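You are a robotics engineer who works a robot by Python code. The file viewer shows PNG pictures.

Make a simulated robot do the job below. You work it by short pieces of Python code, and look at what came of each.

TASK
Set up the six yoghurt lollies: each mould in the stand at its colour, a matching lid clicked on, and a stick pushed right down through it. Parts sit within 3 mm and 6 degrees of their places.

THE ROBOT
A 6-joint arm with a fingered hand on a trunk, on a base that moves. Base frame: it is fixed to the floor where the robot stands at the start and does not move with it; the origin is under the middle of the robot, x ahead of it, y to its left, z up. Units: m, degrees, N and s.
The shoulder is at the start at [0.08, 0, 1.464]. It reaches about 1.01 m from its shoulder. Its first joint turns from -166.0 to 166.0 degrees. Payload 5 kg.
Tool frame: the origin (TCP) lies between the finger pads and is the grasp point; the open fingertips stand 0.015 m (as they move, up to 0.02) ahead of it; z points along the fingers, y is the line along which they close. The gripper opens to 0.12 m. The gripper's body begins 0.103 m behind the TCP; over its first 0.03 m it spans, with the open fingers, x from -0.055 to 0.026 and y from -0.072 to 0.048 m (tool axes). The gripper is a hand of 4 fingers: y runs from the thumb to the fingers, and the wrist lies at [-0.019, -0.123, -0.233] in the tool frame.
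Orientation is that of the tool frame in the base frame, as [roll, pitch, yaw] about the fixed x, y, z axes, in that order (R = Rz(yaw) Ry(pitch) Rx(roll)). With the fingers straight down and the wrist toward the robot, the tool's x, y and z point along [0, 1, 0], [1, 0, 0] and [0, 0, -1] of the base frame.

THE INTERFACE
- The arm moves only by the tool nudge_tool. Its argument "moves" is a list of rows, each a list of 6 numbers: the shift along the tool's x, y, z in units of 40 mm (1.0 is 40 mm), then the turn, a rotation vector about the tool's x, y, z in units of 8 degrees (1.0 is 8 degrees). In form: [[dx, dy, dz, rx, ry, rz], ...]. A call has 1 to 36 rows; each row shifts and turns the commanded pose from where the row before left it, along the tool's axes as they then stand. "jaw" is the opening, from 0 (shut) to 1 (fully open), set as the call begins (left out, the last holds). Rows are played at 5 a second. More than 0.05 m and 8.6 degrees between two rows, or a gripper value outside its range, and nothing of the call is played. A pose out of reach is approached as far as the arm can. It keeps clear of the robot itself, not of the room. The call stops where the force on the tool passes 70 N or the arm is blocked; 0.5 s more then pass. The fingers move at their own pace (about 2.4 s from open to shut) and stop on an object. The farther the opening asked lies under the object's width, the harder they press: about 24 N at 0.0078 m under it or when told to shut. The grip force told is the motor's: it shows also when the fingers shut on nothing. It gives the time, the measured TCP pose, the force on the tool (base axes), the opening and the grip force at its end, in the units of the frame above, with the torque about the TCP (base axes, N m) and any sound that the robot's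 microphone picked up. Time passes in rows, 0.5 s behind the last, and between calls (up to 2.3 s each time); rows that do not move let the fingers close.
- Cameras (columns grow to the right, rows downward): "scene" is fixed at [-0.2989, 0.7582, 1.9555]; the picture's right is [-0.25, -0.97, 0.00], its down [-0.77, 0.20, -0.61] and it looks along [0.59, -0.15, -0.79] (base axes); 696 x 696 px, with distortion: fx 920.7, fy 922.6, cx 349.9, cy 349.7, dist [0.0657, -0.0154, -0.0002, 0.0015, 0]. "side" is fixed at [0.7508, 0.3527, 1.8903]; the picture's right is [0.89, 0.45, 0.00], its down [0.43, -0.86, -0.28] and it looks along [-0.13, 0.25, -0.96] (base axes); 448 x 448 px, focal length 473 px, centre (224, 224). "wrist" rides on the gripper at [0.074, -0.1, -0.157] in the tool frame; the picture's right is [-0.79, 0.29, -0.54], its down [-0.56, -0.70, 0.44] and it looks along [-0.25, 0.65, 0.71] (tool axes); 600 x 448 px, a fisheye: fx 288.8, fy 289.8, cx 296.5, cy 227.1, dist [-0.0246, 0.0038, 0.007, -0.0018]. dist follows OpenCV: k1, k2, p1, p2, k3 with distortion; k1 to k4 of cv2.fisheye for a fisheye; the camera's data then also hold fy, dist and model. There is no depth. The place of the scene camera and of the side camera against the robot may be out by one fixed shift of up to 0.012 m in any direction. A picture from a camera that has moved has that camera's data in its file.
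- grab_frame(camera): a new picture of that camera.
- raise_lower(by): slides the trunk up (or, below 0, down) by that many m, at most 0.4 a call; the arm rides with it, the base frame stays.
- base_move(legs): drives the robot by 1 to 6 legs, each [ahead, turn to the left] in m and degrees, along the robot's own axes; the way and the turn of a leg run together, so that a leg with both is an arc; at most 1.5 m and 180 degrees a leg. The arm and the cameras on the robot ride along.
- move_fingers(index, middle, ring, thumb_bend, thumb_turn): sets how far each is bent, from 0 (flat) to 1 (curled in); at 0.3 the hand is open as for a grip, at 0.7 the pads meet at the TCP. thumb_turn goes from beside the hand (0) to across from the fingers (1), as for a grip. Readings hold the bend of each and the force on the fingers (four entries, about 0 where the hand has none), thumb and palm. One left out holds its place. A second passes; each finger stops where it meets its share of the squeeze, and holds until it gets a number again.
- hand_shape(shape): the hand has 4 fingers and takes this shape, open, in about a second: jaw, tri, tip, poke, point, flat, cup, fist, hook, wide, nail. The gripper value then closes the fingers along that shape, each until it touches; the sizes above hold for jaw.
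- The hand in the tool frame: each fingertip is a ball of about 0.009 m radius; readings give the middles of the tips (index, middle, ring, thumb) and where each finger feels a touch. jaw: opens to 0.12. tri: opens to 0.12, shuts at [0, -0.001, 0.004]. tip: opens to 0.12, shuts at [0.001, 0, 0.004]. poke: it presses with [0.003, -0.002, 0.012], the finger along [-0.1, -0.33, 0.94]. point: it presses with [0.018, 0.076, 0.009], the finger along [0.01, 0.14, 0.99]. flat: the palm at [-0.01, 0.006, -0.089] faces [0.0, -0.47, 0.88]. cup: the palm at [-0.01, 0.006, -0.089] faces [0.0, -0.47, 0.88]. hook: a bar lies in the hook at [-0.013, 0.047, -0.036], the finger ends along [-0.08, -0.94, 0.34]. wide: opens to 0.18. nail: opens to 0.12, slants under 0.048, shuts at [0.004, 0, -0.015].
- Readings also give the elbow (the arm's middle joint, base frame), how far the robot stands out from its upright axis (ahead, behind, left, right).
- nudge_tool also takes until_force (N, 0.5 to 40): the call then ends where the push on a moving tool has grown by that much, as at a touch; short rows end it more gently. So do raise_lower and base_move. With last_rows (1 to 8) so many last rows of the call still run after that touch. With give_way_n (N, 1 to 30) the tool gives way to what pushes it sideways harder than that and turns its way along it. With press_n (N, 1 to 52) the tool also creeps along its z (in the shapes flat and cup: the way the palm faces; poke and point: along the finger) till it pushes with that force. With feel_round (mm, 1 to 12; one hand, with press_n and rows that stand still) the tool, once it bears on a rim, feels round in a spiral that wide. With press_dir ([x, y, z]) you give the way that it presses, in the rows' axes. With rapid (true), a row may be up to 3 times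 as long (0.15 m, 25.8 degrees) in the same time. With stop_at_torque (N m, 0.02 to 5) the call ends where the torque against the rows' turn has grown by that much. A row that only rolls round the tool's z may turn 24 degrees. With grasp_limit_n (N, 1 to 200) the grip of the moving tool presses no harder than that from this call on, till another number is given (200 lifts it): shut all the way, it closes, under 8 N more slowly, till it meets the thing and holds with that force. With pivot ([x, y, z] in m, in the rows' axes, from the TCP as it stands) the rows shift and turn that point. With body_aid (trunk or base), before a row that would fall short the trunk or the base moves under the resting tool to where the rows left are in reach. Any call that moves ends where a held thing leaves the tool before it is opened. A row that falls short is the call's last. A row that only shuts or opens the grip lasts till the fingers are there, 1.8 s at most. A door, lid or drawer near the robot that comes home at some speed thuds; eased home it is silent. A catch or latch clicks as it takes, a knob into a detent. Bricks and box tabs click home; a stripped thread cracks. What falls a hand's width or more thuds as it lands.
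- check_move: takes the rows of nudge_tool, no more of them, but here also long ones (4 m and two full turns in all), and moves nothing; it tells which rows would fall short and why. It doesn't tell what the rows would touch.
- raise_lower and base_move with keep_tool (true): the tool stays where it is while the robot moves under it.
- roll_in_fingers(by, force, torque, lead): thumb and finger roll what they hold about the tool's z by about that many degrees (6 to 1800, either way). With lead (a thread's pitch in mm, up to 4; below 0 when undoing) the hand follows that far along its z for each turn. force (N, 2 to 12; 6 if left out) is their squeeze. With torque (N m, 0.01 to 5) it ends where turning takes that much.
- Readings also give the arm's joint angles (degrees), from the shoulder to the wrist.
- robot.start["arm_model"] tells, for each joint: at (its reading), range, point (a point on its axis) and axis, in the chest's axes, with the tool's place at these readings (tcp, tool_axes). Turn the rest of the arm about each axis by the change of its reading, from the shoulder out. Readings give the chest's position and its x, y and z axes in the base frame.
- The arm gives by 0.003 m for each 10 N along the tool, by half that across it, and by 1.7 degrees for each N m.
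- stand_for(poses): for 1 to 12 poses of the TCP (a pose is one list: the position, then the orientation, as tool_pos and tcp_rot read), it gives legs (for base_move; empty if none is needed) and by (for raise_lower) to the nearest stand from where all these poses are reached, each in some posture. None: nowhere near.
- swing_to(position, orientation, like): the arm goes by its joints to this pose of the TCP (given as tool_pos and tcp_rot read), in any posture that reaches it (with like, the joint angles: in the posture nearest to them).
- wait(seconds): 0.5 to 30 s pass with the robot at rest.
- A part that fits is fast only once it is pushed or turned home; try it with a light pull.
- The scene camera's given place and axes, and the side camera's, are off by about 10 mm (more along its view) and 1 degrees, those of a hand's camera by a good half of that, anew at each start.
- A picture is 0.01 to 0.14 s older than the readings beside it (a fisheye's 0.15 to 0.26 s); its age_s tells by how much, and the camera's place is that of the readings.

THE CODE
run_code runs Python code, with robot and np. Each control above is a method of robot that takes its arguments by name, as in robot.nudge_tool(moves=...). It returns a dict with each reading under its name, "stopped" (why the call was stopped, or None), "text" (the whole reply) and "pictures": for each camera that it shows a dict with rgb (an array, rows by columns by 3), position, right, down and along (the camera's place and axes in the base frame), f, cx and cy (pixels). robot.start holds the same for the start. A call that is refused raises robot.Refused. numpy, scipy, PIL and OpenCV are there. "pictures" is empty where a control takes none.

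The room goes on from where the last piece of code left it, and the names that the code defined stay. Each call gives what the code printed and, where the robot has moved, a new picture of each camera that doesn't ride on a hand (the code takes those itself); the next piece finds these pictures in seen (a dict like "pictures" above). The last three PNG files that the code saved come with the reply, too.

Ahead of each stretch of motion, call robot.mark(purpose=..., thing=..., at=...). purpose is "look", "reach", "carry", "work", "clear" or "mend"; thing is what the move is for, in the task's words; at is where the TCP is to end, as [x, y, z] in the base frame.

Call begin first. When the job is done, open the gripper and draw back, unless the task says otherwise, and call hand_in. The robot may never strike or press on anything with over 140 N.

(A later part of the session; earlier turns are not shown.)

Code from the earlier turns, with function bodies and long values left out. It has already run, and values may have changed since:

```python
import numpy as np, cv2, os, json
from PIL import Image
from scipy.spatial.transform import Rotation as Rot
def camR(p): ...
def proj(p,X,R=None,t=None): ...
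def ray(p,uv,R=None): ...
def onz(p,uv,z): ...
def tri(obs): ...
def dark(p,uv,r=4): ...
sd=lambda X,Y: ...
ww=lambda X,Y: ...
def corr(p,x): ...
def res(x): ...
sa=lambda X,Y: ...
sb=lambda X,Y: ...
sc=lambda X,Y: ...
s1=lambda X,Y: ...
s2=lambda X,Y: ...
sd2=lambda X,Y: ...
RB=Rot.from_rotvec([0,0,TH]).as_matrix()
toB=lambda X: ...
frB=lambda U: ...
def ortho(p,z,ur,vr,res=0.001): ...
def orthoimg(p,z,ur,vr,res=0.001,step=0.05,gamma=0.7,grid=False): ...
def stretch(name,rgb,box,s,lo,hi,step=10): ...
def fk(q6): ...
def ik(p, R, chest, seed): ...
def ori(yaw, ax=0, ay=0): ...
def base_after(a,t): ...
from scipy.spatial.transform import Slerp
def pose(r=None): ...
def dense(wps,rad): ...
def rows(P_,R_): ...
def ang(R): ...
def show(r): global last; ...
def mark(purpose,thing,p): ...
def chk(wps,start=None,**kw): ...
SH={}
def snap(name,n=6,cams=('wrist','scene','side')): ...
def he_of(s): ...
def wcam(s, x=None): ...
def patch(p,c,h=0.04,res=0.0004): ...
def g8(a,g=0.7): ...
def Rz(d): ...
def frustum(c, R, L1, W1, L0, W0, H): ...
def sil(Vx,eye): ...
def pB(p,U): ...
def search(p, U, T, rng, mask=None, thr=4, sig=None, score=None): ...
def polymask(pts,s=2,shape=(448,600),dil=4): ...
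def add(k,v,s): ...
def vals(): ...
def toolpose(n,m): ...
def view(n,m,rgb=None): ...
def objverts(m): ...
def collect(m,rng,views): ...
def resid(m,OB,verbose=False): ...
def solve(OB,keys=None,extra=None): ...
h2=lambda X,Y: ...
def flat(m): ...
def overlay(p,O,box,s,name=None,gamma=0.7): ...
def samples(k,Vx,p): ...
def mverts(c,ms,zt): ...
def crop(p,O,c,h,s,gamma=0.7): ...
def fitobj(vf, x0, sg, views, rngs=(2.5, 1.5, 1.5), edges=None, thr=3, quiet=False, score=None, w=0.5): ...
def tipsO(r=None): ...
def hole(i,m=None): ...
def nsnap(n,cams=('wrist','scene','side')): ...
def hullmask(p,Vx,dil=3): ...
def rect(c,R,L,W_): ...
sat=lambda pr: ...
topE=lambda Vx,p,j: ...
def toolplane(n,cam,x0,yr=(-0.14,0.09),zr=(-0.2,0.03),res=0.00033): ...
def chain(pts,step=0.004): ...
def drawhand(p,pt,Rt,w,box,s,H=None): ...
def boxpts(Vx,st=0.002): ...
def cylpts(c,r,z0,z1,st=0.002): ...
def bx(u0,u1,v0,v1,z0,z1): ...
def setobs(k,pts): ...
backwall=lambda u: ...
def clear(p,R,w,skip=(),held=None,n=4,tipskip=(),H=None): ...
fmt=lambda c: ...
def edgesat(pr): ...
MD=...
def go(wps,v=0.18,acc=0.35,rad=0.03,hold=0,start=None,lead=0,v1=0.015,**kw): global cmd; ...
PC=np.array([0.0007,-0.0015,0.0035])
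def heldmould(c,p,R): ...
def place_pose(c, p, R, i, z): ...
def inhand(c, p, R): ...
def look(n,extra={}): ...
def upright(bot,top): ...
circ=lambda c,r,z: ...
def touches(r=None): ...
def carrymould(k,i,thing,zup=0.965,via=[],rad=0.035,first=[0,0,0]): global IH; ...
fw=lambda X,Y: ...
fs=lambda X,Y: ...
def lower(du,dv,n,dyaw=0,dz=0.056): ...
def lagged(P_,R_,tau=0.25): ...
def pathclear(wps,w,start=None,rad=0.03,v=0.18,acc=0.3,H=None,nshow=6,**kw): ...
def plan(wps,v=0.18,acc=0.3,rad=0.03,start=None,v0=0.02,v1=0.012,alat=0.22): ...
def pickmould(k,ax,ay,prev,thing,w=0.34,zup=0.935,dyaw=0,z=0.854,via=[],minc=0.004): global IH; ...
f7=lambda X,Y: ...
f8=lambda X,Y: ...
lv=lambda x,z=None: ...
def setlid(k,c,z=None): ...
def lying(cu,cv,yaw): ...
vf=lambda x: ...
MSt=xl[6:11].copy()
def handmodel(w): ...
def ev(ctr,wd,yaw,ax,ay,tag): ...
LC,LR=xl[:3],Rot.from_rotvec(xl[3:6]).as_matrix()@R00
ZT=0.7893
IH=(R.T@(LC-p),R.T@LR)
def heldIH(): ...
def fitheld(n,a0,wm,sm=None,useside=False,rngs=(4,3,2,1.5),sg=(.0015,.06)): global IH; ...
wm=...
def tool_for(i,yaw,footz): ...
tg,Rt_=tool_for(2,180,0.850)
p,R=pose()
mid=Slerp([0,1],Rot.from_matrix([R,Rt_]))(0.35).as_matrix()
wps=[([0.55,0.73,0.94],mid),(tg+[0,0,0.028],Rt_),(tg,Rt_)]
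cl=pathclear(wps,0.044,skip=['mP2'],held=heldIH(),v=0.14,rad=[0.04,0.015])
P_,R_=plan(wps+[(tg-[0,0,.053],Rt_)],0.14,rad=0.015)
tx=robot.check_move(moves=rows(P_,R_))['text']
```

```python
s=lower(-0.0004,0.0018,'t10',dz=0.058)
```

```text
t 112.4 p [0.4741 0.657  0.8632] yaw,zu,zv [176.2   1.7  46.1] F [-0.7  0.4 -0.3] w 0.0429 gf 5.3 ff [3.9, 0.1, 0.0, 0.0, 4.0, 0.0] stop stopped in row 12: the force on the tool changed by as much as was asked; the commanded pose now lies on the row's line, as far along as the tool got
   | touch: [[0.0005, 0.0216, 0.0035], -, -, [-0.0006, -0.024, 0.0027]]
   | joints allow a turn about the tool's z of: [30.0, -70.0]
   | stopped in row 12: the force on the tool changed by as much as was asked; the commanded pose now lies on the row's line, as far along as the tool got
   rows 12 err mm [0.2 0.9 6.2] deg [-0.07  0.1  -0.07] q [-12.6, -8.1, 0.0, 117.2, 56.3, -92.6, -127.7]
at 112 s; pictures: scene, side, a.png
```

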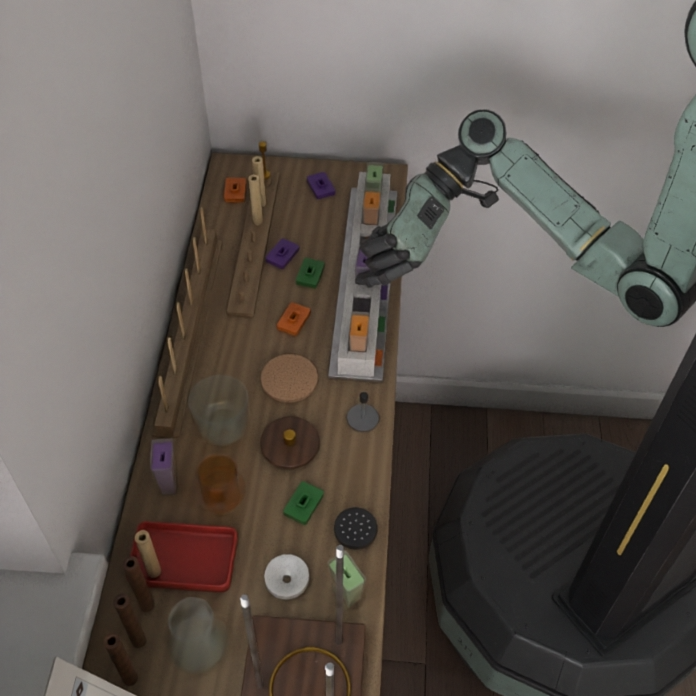

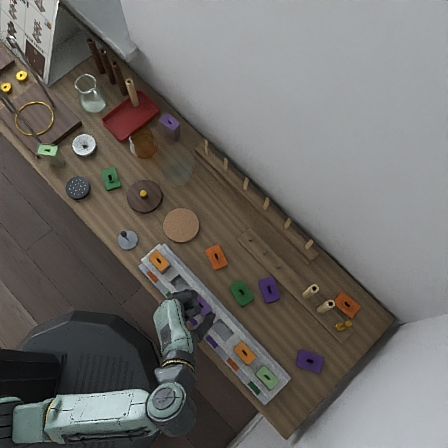

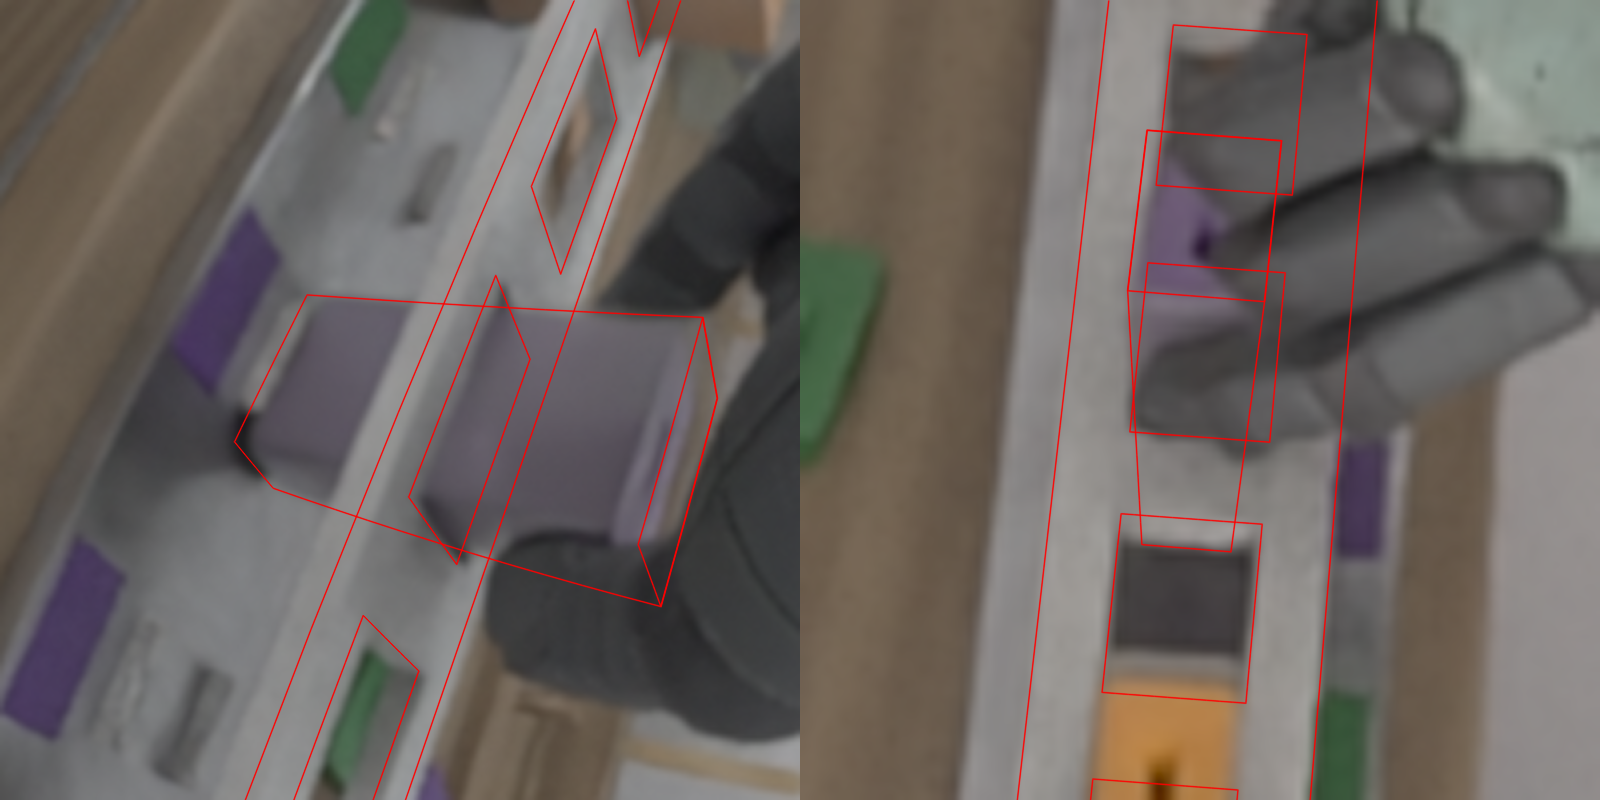

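```python
MS=np.array([0.046,0.028,0.037,0.021,0.081])
for k,i in(('mO1',0),('mP2',2),('mO2',4),('mG2',5)): setobs(k,boxpts(mverts([*hole(i)[:2],0],MS,0.7975)))
for k in('mP1','mG1'): setobs(k,boxpts(mverts(MD[k],MS,ZT)))
def inhand(c,p,R): return R.T@(np.array([c[0],c[1],ZT+0.080])-p),R.T@Rz(c[2])
c=MD['mP1'];Rg=ori(c[2]+90+1,3,0);g=np.array([c[0],c[1],0.856])-Rg@PC;p,R=pose()
wps=[(p+[0,-0.004,0.06],R),([0.16,0.84,0.935],Rg),(g+[0.002,-0.012,0.055],Rg)]
cl=pathclear(wps,0.056,tipskip=['mP2'],rad=[0.025,0.04]);pathclear([(g+[0,0,0.035],Rg),(g,Rg)],0.04,start=wps[-1],tipskip=['mP1'])
if cl>0.005:
    mark('reach','purple mould',g)
    r=go(wps,jaw=0.47,lead=1,rad=[0.025,0.04],hold=1);IH=None;s=look('amP1',{'m':mverts(c,MSt,ZT),**tipsO()})
```

```text
rows 24 path clearance: mid/mP2 10 itip/stand 11 index/backwall 20 itip/mP1 32 ttip/glass 42 ttip/mO1 48
rows 4 path clearance: ttip/amber 9 index/backwall 12 index/mP1 14
t 118.6 p [0.0948 0.8931 0.9144] yaw,zu,zv [101.3  -0.3   2.9] F [-0.3  0.4  0.9] w 0.0562 gf 0.1 ff [0.1, 0.0, 0.1, 0.0, 0.0, 0.0] stop None
   | joints allow a turn about the tool's z of: [80.0, -90.0]
   rows 25 err mm [-2.2 -0.5 -0.2] deg [ 0.1  -0.28 -0.32] q [-76.6, 32.5, 0.0, 79.9, -10.3, -73.6, 14.6]
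at 119 s; pictures: scene, side, a.png
```

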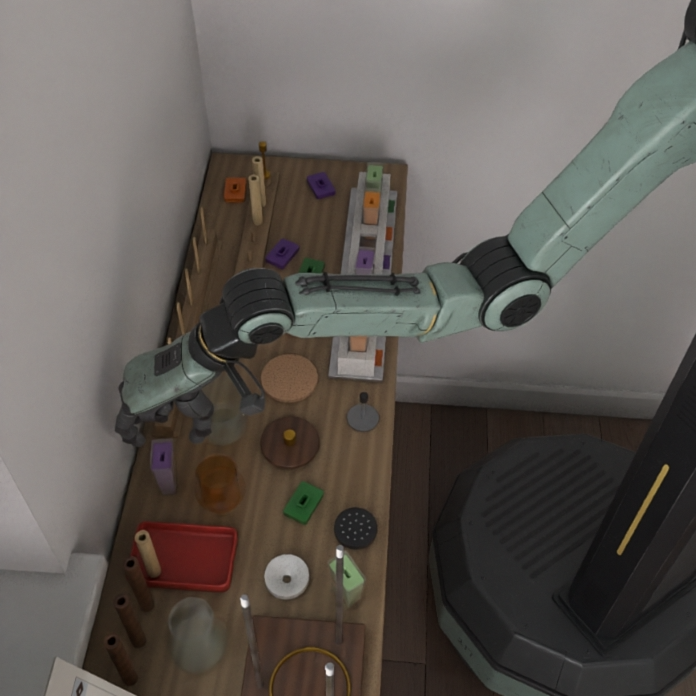

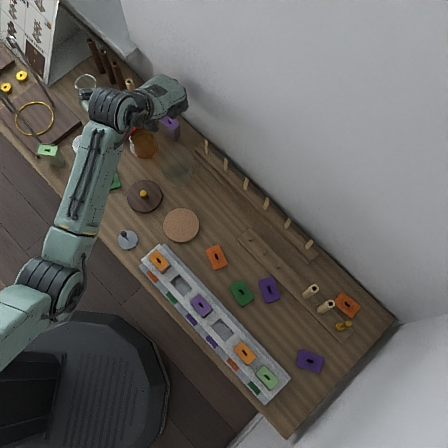

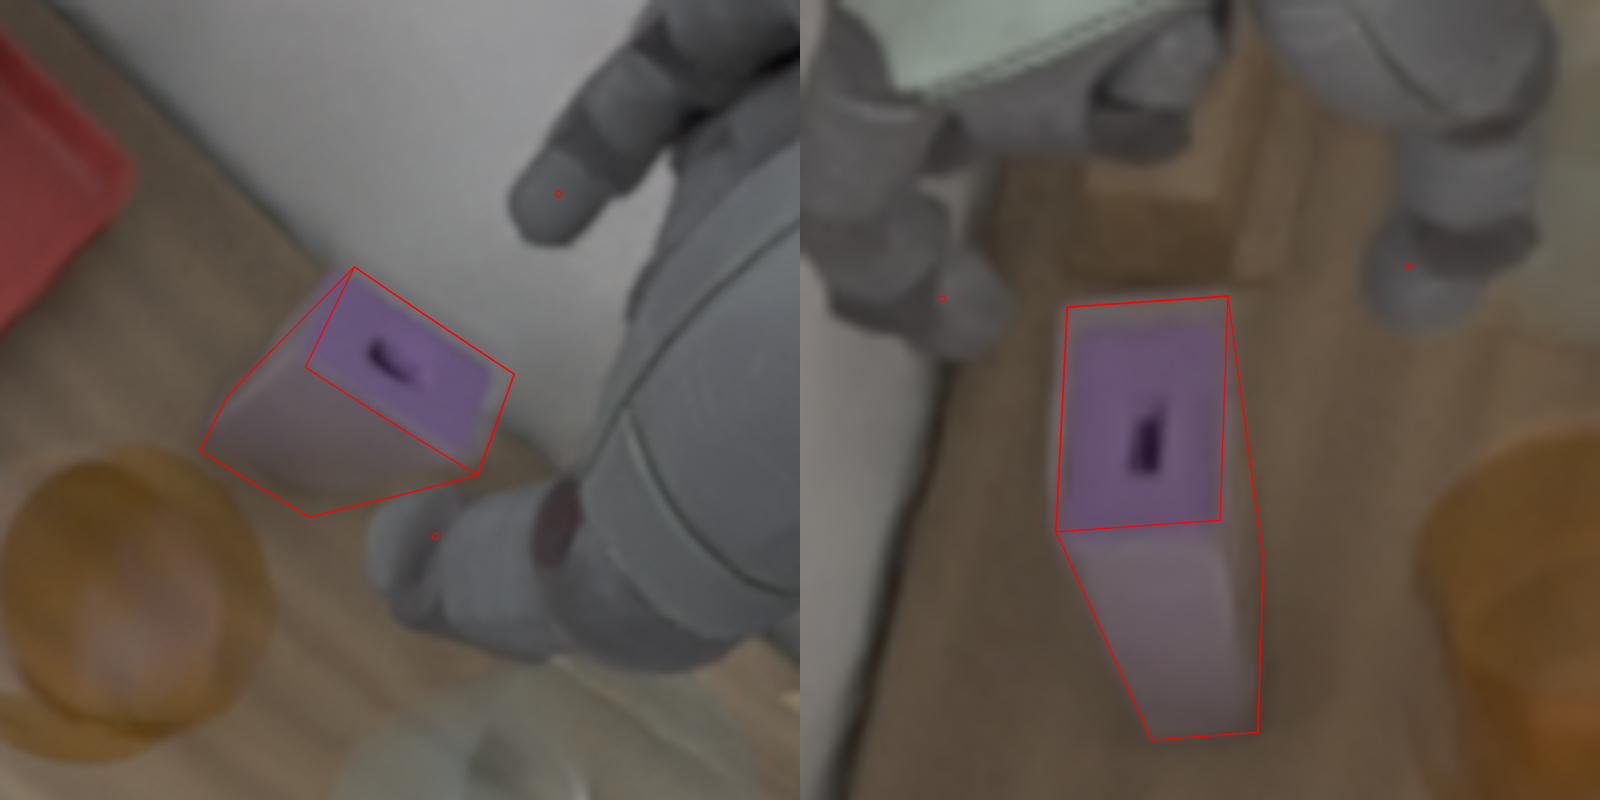

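```python
g=g+[-0.0003,0.0012,0];MD['mP1'][:2]+=[-0.0003,0.0012];c=MD['mP1']
r=go([(g+[0,0,0.035],Rg),(g,Rg)],v=0.06,jaw=0.33,rad=0.012);p,R=pose()
if r['stopped'] is None and max(r['finger forces'])<1 and np.linalg.norm((p-g)[:2])<0.0028:
    r=show(robot.nudge_tool(moves=[[0]*6]*2,jaw=0,grasp_limit_n=6));print(r['fingertips'])
p,R=pose();IH=inhand(c,p,R);s=look('gmP1')
```

```text
t 120.3 p [0.0943 0.906  0.8593] yaw,zu,zv [100.8  -0.9   2.9] F [-0.1 -0.5 -0.6] w 0.04 gf 0.1 ff [0.0, 0.0, 0.0, 0.1, 0.0, 0.1] stop None
   | joints allow a turn about the tool's z of: [70.0, -80.0]
   rows 6 err mm [-0.4 -0.8 -0.3] deg [-0.    0.29  0.22] q [-75.9, 32.6, 0.0, 70.1, -10.4, -64.0, 16.4]
t 122.0 p [0.0943 0.9059 0.8592] yaw,zu,zv [100.8  -0.9   2.9] F [ 0.1 -0.3 -0.5] w 0.0231 gf 6.8 ff [5.9, 0.1, 0.0, 0.0, 5.9, 0.0] stop None
   | mean force: [0.26, -0.16, 0.31]
   | touch: [[0.001, 0.0126, 0.0043], -, -, [0.0003, -0.015, 0.0031]]
   | joints allow a turn about the tool's z of: [70.0, -80.0]
[[0.0015, 0.0184, 0.0037], [-0.0112, -0.0051, -0.0641], [-0.0326, -0.008, -0.0732], [0.0004, -0.0231, 0.0035]]
at 122 s; pictures: scene, side, a.png
```

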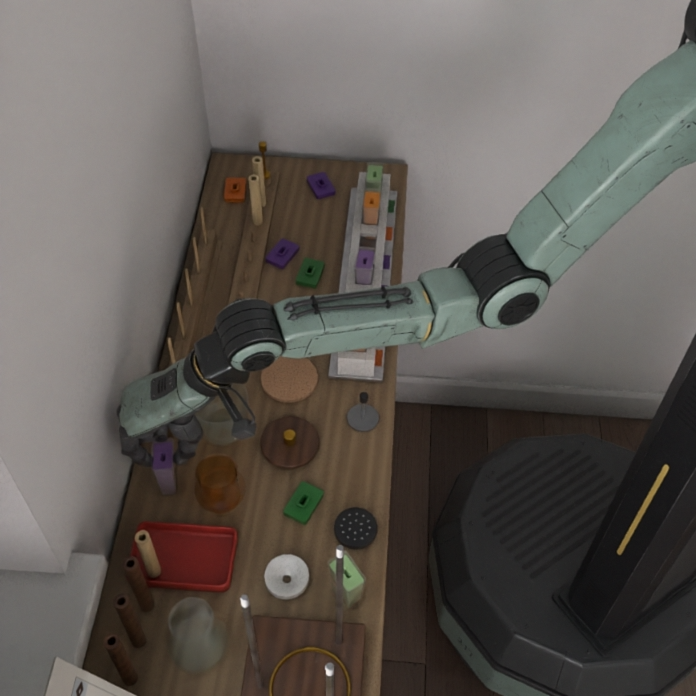

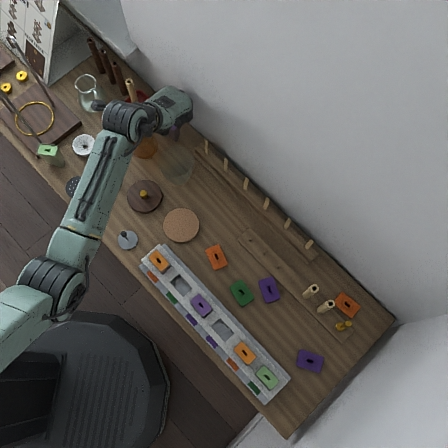

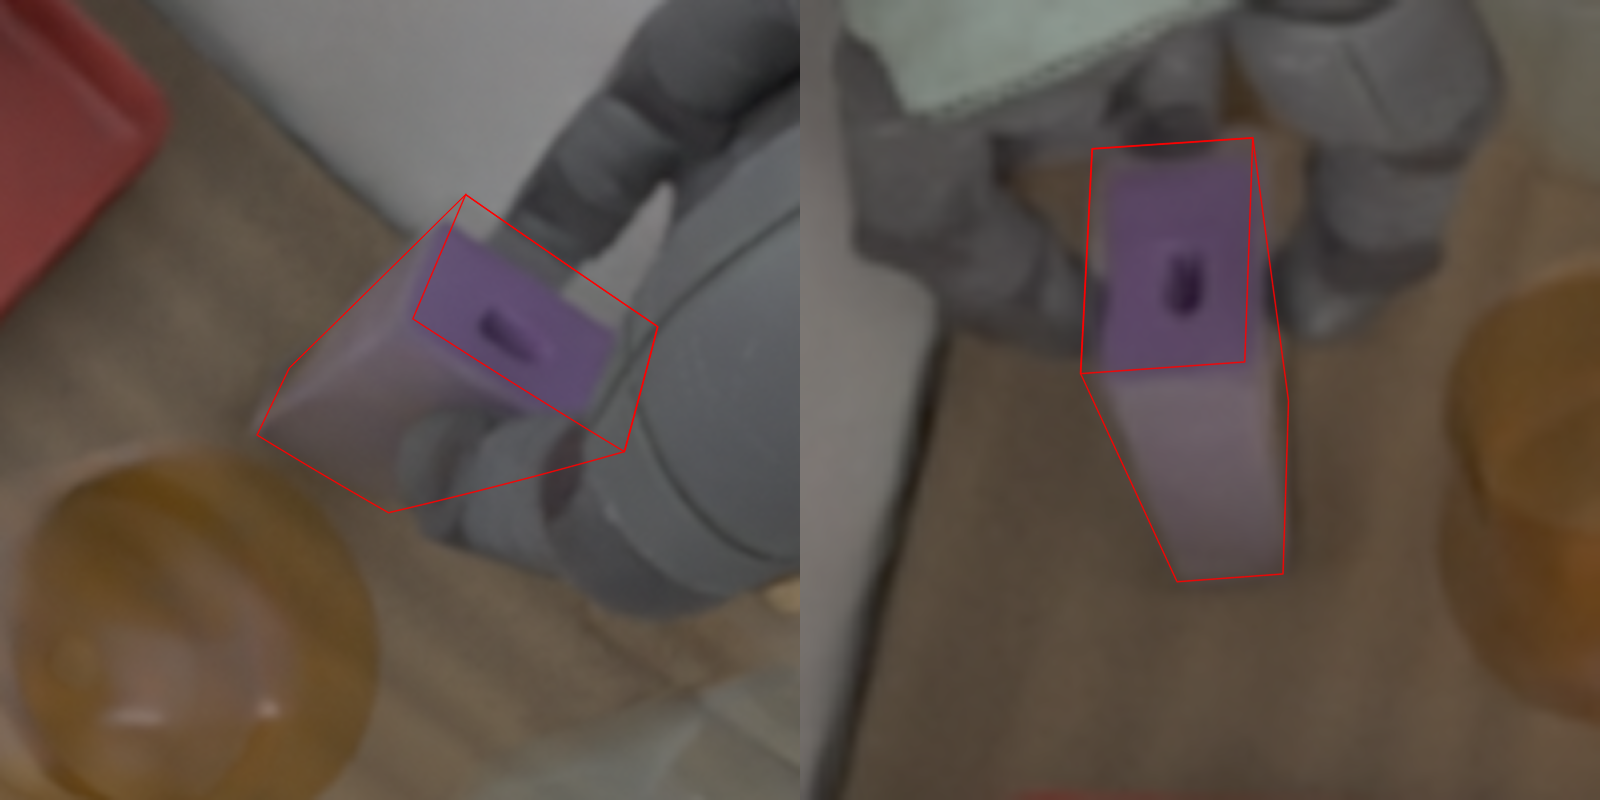

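```python
def carrymould(k,i,thing,zup=0.975,via=[],rad=0.035,first=[0,0,0],minc=0.006):
    global IH
    p,R=pose();c=MD[k].copy();t=touches()
    ym=(t[0][1]+t[3][1])/2;d=R.T@(np.array([c[0],c[1],p[2]-0.003])-p);c[:2]+=(R[:,1]*(ym-d[1]))[:2]
    c[2]=ang(R)[0]-90+0.5
    IH=inhand(c,p,R);tg,Rt_=place_pose(c,p,R,i,p[2]+0.059)
    wps=[(np.array([p[0],p[1],zup])+first,R)]+via+[([tg[0],tg[1],zup],Rt_),(tg,Rt_)]
    if pathclear(wps,0.025,skip=[k],held=heldIH(),rad=rad)<minc: print('too tight');return
    mark('carry',thing,tg-[0,0,0.051])
    go(wps,rad=rad,hold=1);look('h'+k)
carrymould('mP1',3,'purple mould',first=[0,-0.004,0])
```

```text
rows 25 path clearance: held/stand 10 ttip/amber 13 palm/backwall 15 held/mP2 21 held/mO2 26 held/glass 36
t 127.4 p [0.5432 0.6598 0.9181] yaw,zu,zv [89.8 -0.1  3.1] F [ 0.4  1.1 -1. ] w 0.0231 gf 6.0 ff [5.6, 0.1, 0.0, 0.1, 5.6, 0.1] stop None
   | touch: [[0.0009, 0.0134, 0.0037], -, -, [0.0002, -0.0144, 0.0028]]
   | joints allow a turn about the tool's z of: [90.0, -50.0]
   rows 25 err mm [ 0.2  1.5 -0.1] deg [-0.1  -0.19 -0.17] q [-19.6, -0.4, 0.0, 129.2, 18.9, -92.7, -23.2]
at 127 s; pictures: scene, side, a.png
```

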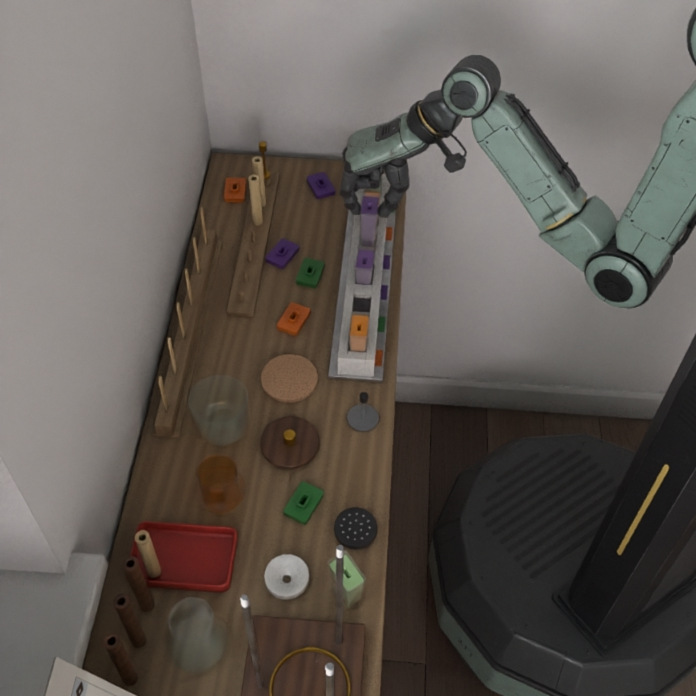

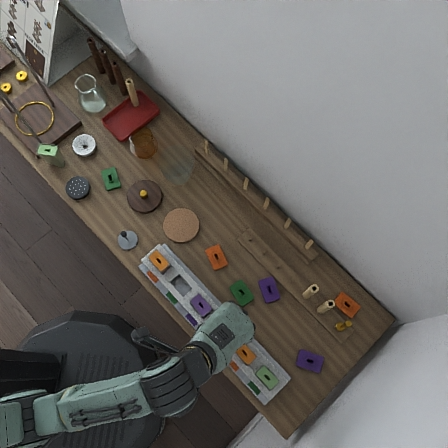

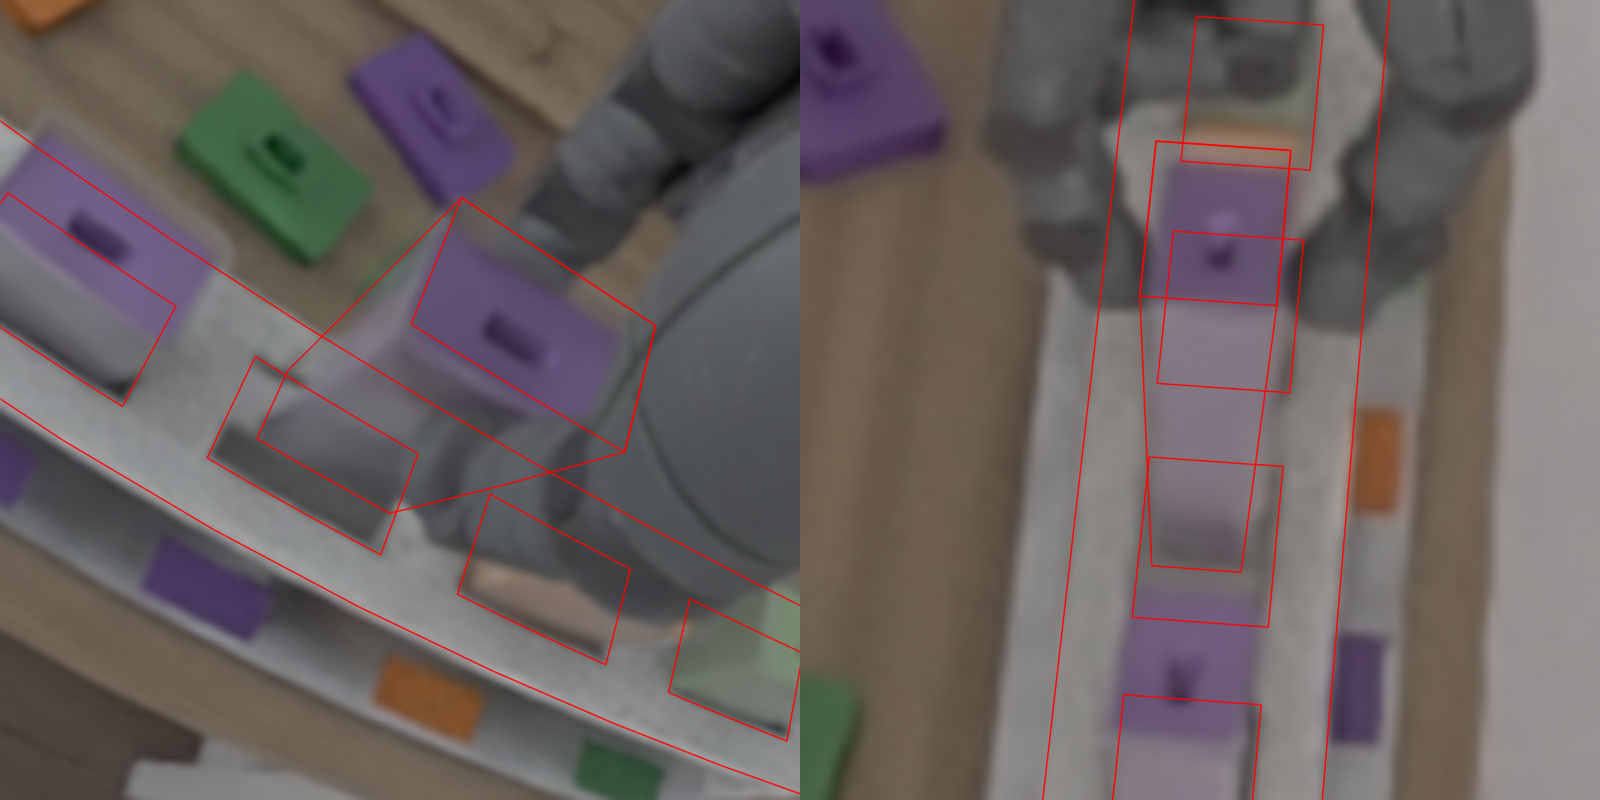

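```python
s=lower(-0.0003,-0.0008,'dmP1',dz=0.057)
```

```text
t 130.4 p [0.5427 0.6578 0.8669] yaw,zu,zv [89.8 -0.1  3.1] F [-0.2  1.4 -0.6] w 0.0205 gf 5.6 ff [5.7, 0.1, 0.0, 0.0, 5.3, 0.0] stop stopped in row 12: the force on the tool changed by as much as was asked; the commanded pose now lies on the row's line, as far along as the tool got
   | touch: [[0.0005, 0.0132, 0.0052], -, -, [-0.0004, -0.0138, 0.0024]]
   | joints allow a turn about the tool's z of: [100.0, -60.0]
   | stopped in row 12: the force on the tool changed by as much as was asked; the commanded pose now lies on the row's line, as far along as the tool got
   rows 12 err mm [-0.3 -1.2  5.8] deg [ 0. -0. -0.] q [-19.6, -4.3, 0.0, 123.6, 19.0, -83.7, -26.2]
at 130 s; pictures: scene, side, a.png
```

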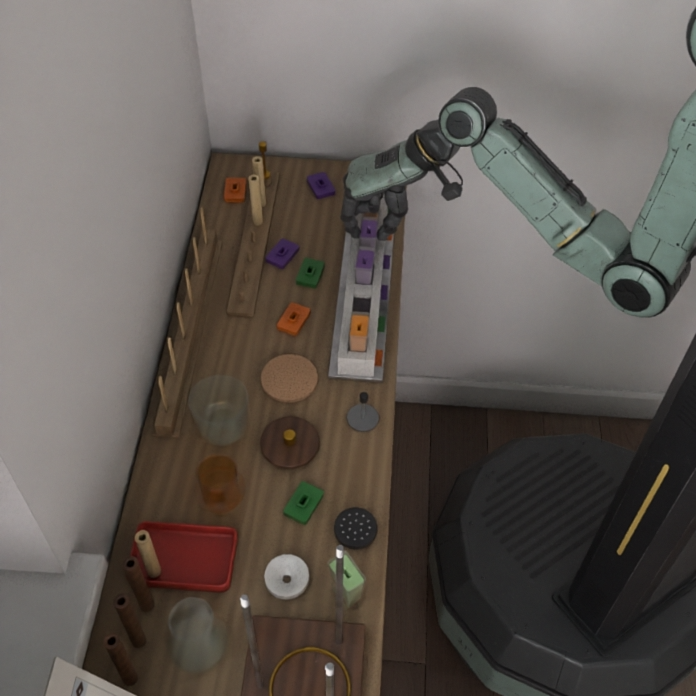

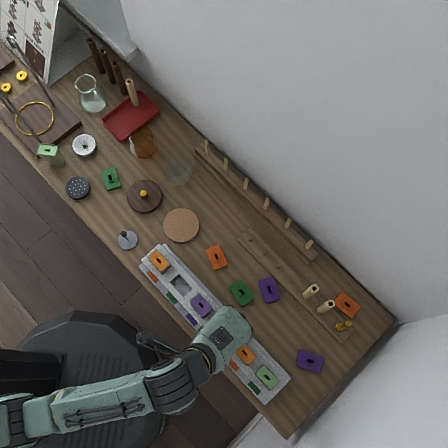

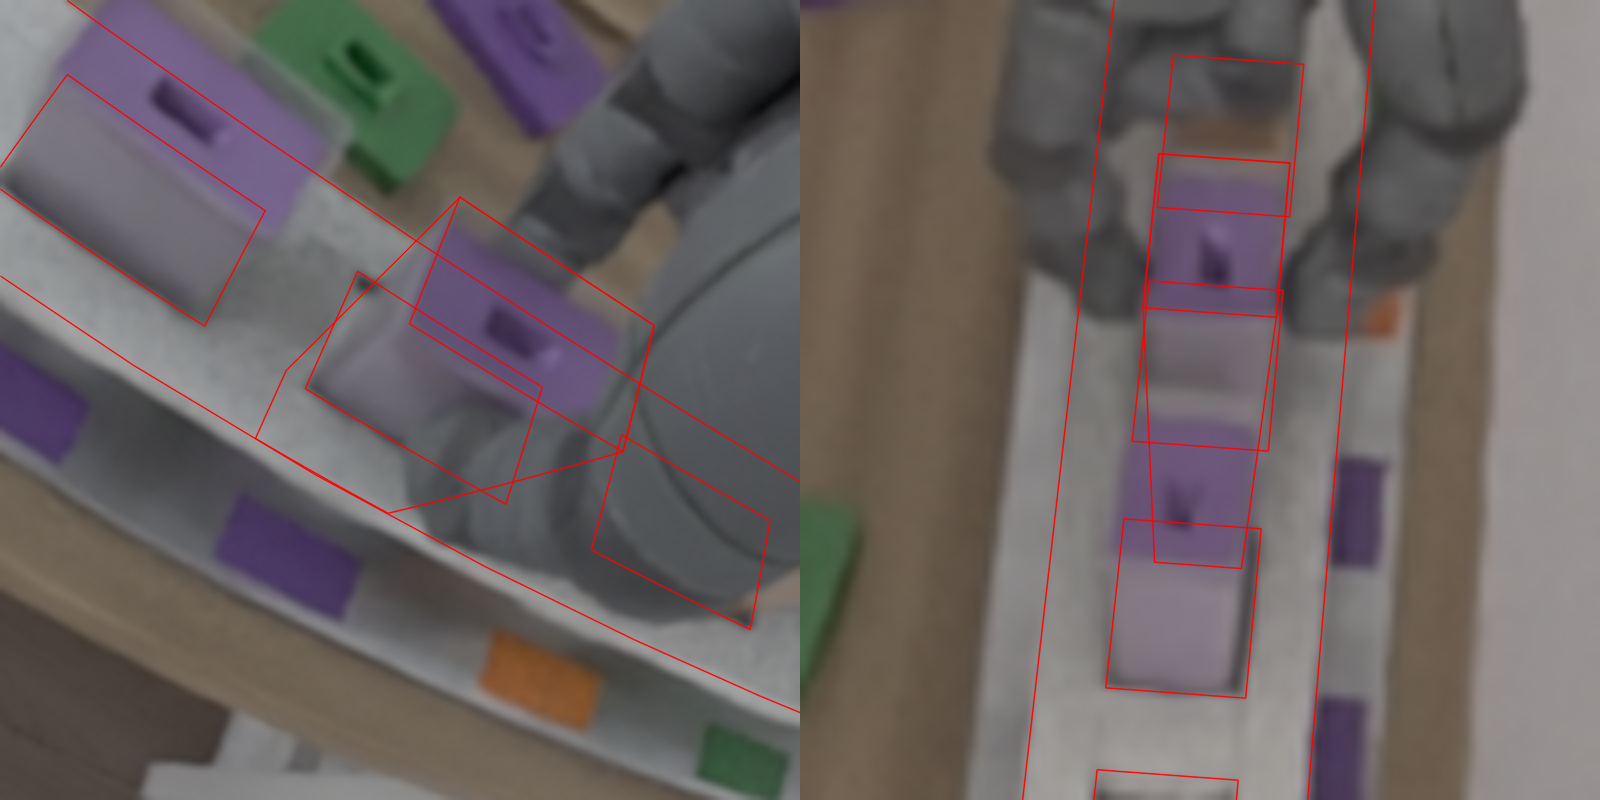

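```python
setobs('mP1',boxpts(mverts([*hole(3)[:2],0],MS,0.7975)))
def pickmould(k,ax,ay,prev,thing,w=0.34,zup=0.935,dyaw=0,z=0.856,via=[],minc=0.005):
    global IH
    c=MD[k];Rg=ori(c[2]+90+dyaw,ax,ay);g=np.array([c[0],c[1],z])-Rg@PC;p,R=pose()
    wps=[([p[0],p[1],zup],R)]+via+[([g[0],g[1],zup],Rg),(g,Rg)]
    if pathclear(wps,w*0.12,tipskip=[k,prev],rad=0.035)<minc: print('too tight');return
    mark('reach',thing,g)
    r=go(wps,jaw=w,lead=1,rad=0.035,acc=0.3);p,R=pose()
    if r['stopped'] is None and max(r['finger forces'])<1 and np.linalg.norm((p-g)[:2])<0.003:
        r=show(robot.nudge_tool(moves=[[0]*6]*2,jaw=0,grasp_limit_n=6));print(r['fingertips'])
    p,R=pose();IH=inhand(c,p,R);look('g'+k)
MD['mG1'][:2]=[-0.0488,0.6418]
pickmould('mG1',0,-8,'mP1','green mould',w=0.36)
```

```text
rows 26 path clearance: ttip/stand 13 index/mP1 15 mid/mG1 16 palm/rod1 32 ttip/mP2 38 ttip/mO2 39
t 137.3 p [-0.047   0.6452  0.8586] yaw,zu,zv [127.8  -6.4  -4.8] F [-0.3  0.4  0.1] w 0.0433 gf 0.0 ff [0.1, 0.0, 0.0, 0.1, 0.1, 0.0] stop None
   | joints allow a turn about the tool's z of: [100.0, -130.0]
   rows 27 err mm [ 1.8  1.5 -0.8] deg [-0.13 -0.    0.2 ] q [-94.6, 14.9, 0.0, 98.8, 2.4, -75.9, 9.5]
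t 138.8 p [-0.047   0.6452  0.8586] yaw,zu,zv [127.9  -6.4  -4.7] F [-0.4 -0.1  0. ] w 0.0246 gf 6.3 ff [5.2, 0.0, 0.1, 0.0, 5.2, 0.0] stop None
   | mean force: [0.05, 0.16, -0.14]
   | touch: [[0.0007, 0.012, 0.0052], -, -, [-0.0001, -0.0154, 0.0033]]
   | joints allow a turn about the tool's z of: [100.0, -130.0]
[[0.0016, 0.0184, 0.0051], [-0.0115, -0.0048, -0.0602], [-0.0332, -0.0074, -0.0701], [-0.0006, -0.0241, 0.0031]]
at 139 s; pictures: scene, side, a.png
```

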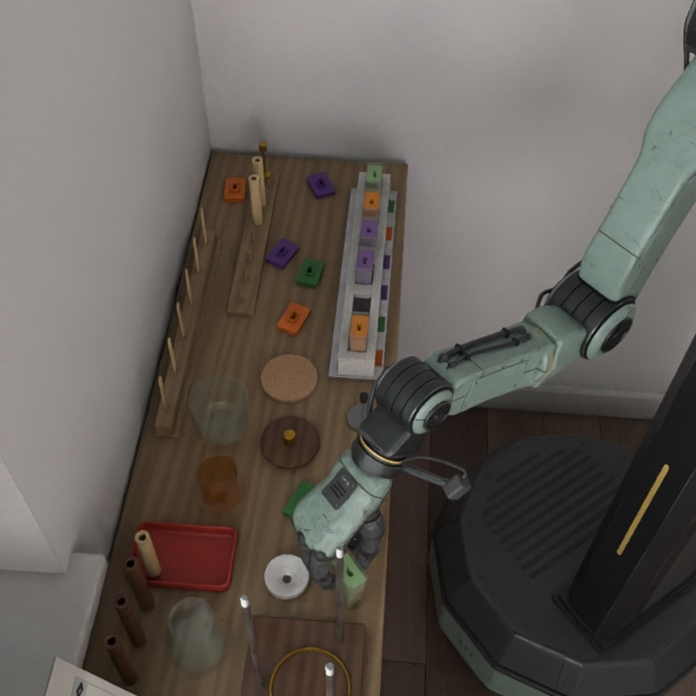

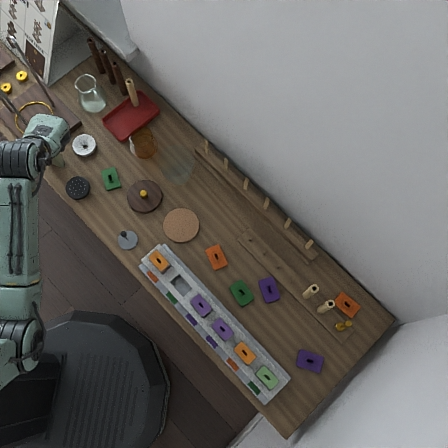

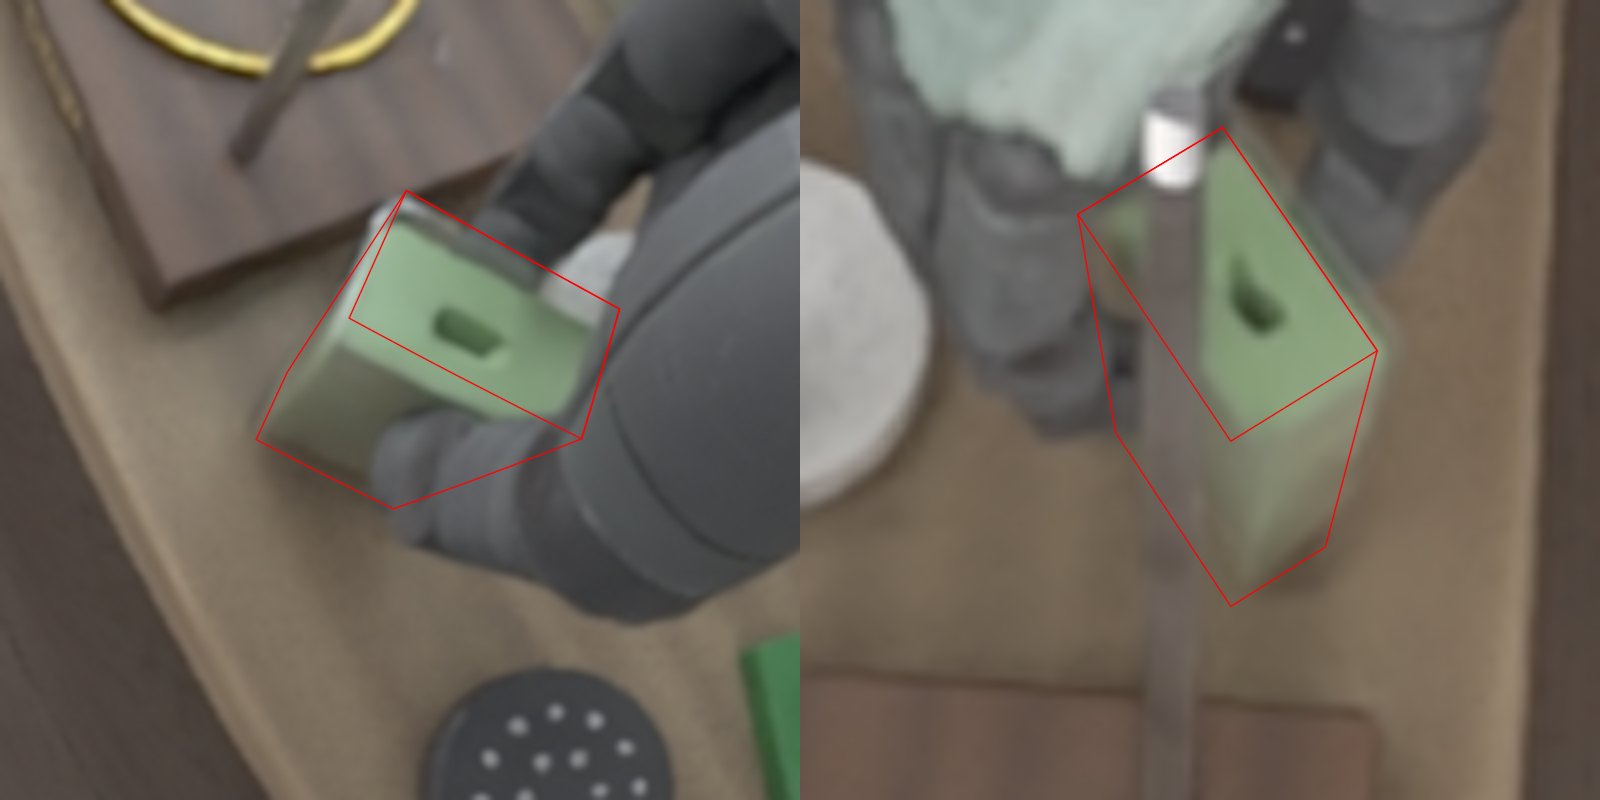

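```python
carrymould('mG1',1,'green mould',first=[0.004,0,0])
```

```text
rows 24 path clearance: held/stand 10 held/mO1 22 held/rodbase 24 held/mP2 26 held/fun 32 palm/rod1 34
t 143.8 p [0.4083 0.659  0.9182] yaw,zu,zv [89.6 -8.   0.1] F [ 0.3  1.1 -0.5] w 0.0246 gf 5.7 ff [4.9, 0.1, 0.1, 0.0, 4.9, 0.0] stop None
   | touch: [[0.001, 0.0121, 0.0037], -, -, [-0.0002, -0.0162, 0.0038]]
   | joints allow a turn about the tool's z of: [60.0, -60.0]
   rows 24 err mm [-2.1  0.3  0.6] deg [ 0.19 -0.    0.04] q [-38.1, -3.9, 0.0, 133.4, 13.4, -93.7, -3.9]
at 144 s; pictures: scene, side, a.png
```

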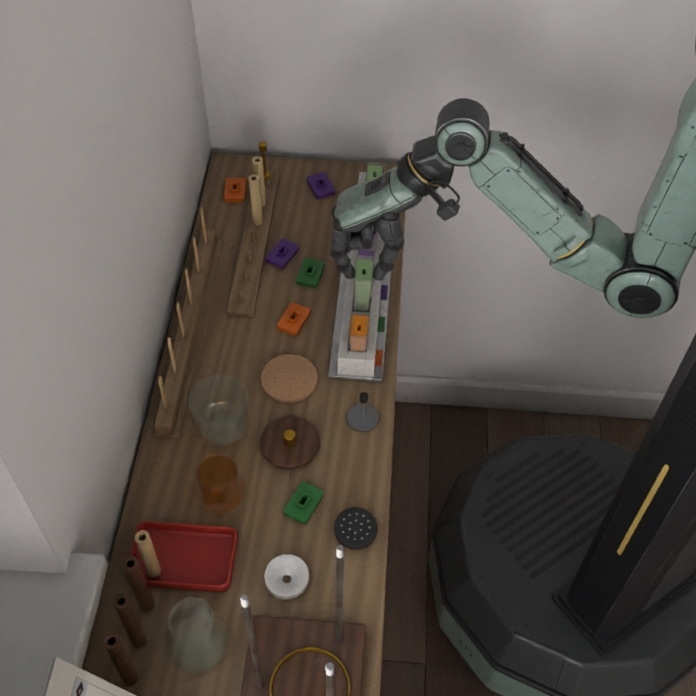

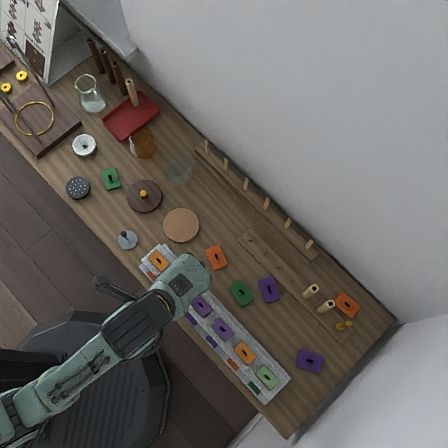

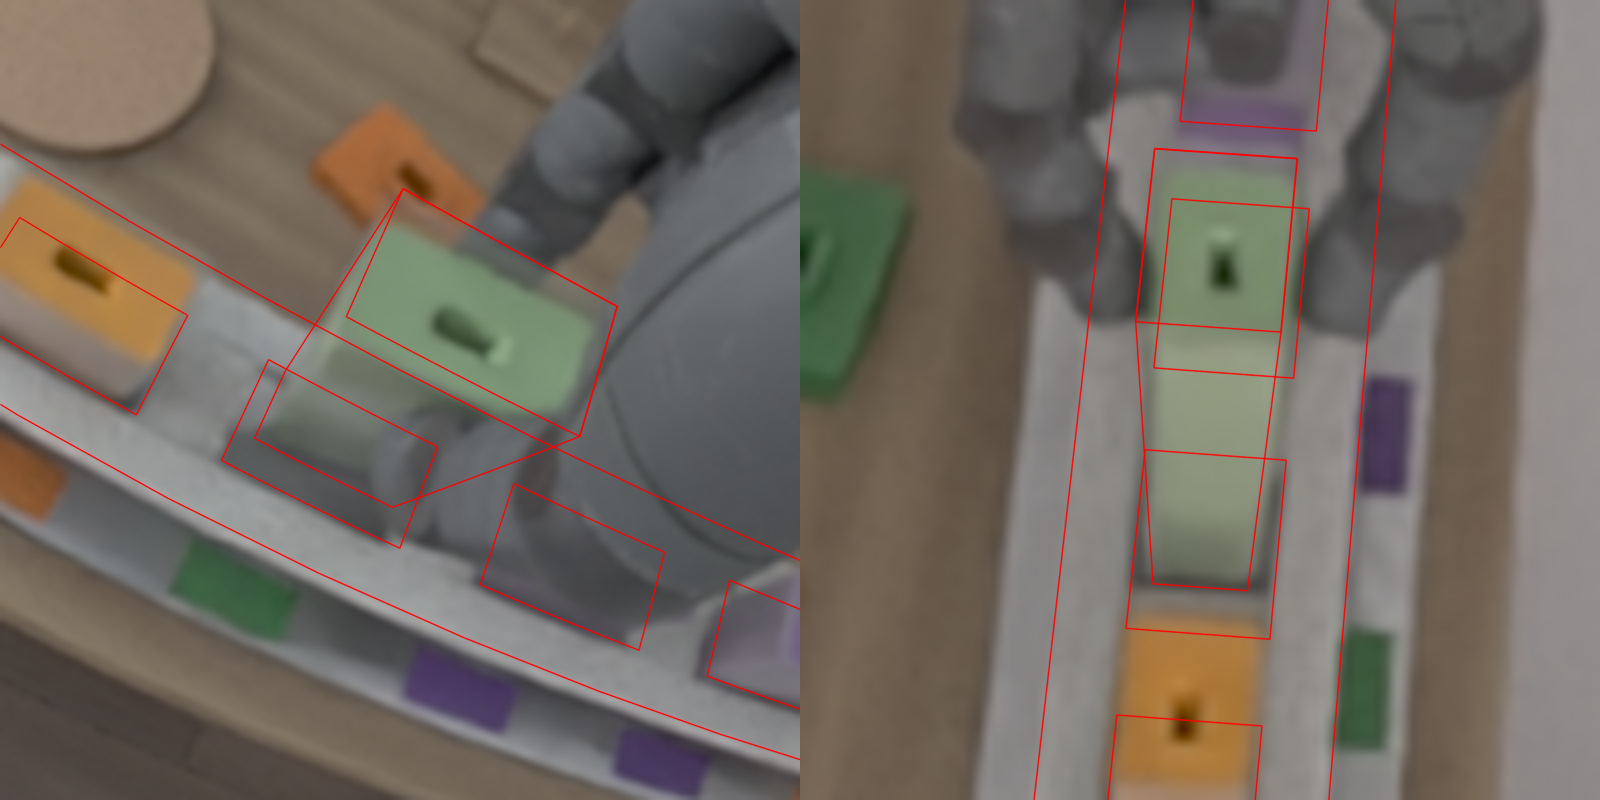

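```python
s=lower(0.0018,0,'dmG1',dz=0.057)
setobs('mG1',boxpts(mverts([*hole(1)[:2],0],MS,0.7975)))
```

```text
t 146.9 p [0.4103 0.6595 0.8657] yaw,zu,zv [89.7 -7.9  0.1] F [0.8 0.3 0.3] w 0.0246 gf 5.9 ff [5.5, 0.0, 0.1, 0.0, 5.3, 0.1] stop stopped in row 12: the force on the tool changed by as much as was asked; the commanded pose now lies on the row's line, as far along as the tool got
   | touch: [[0.0005, 0.012, 0.004], -, -, [0.0008, -0.0167, 0.0029]]
   | joints allow a turn about the tool's z of: [70.0, -70.0]
   | stopped in row 12: the force on the tool changed by as much as was asked; the commanded pose now lies on the row's line, as far along as the tool got
   rows 12 err mm [0.1 0.5 4.5] deg [-0.09 -0.1  -0.1 ] q [-37.7, -7.8, 0.0, 127.3, 13.7, -84.0, -6.6]
at 147 s; pictures: scene, side, a.png
```

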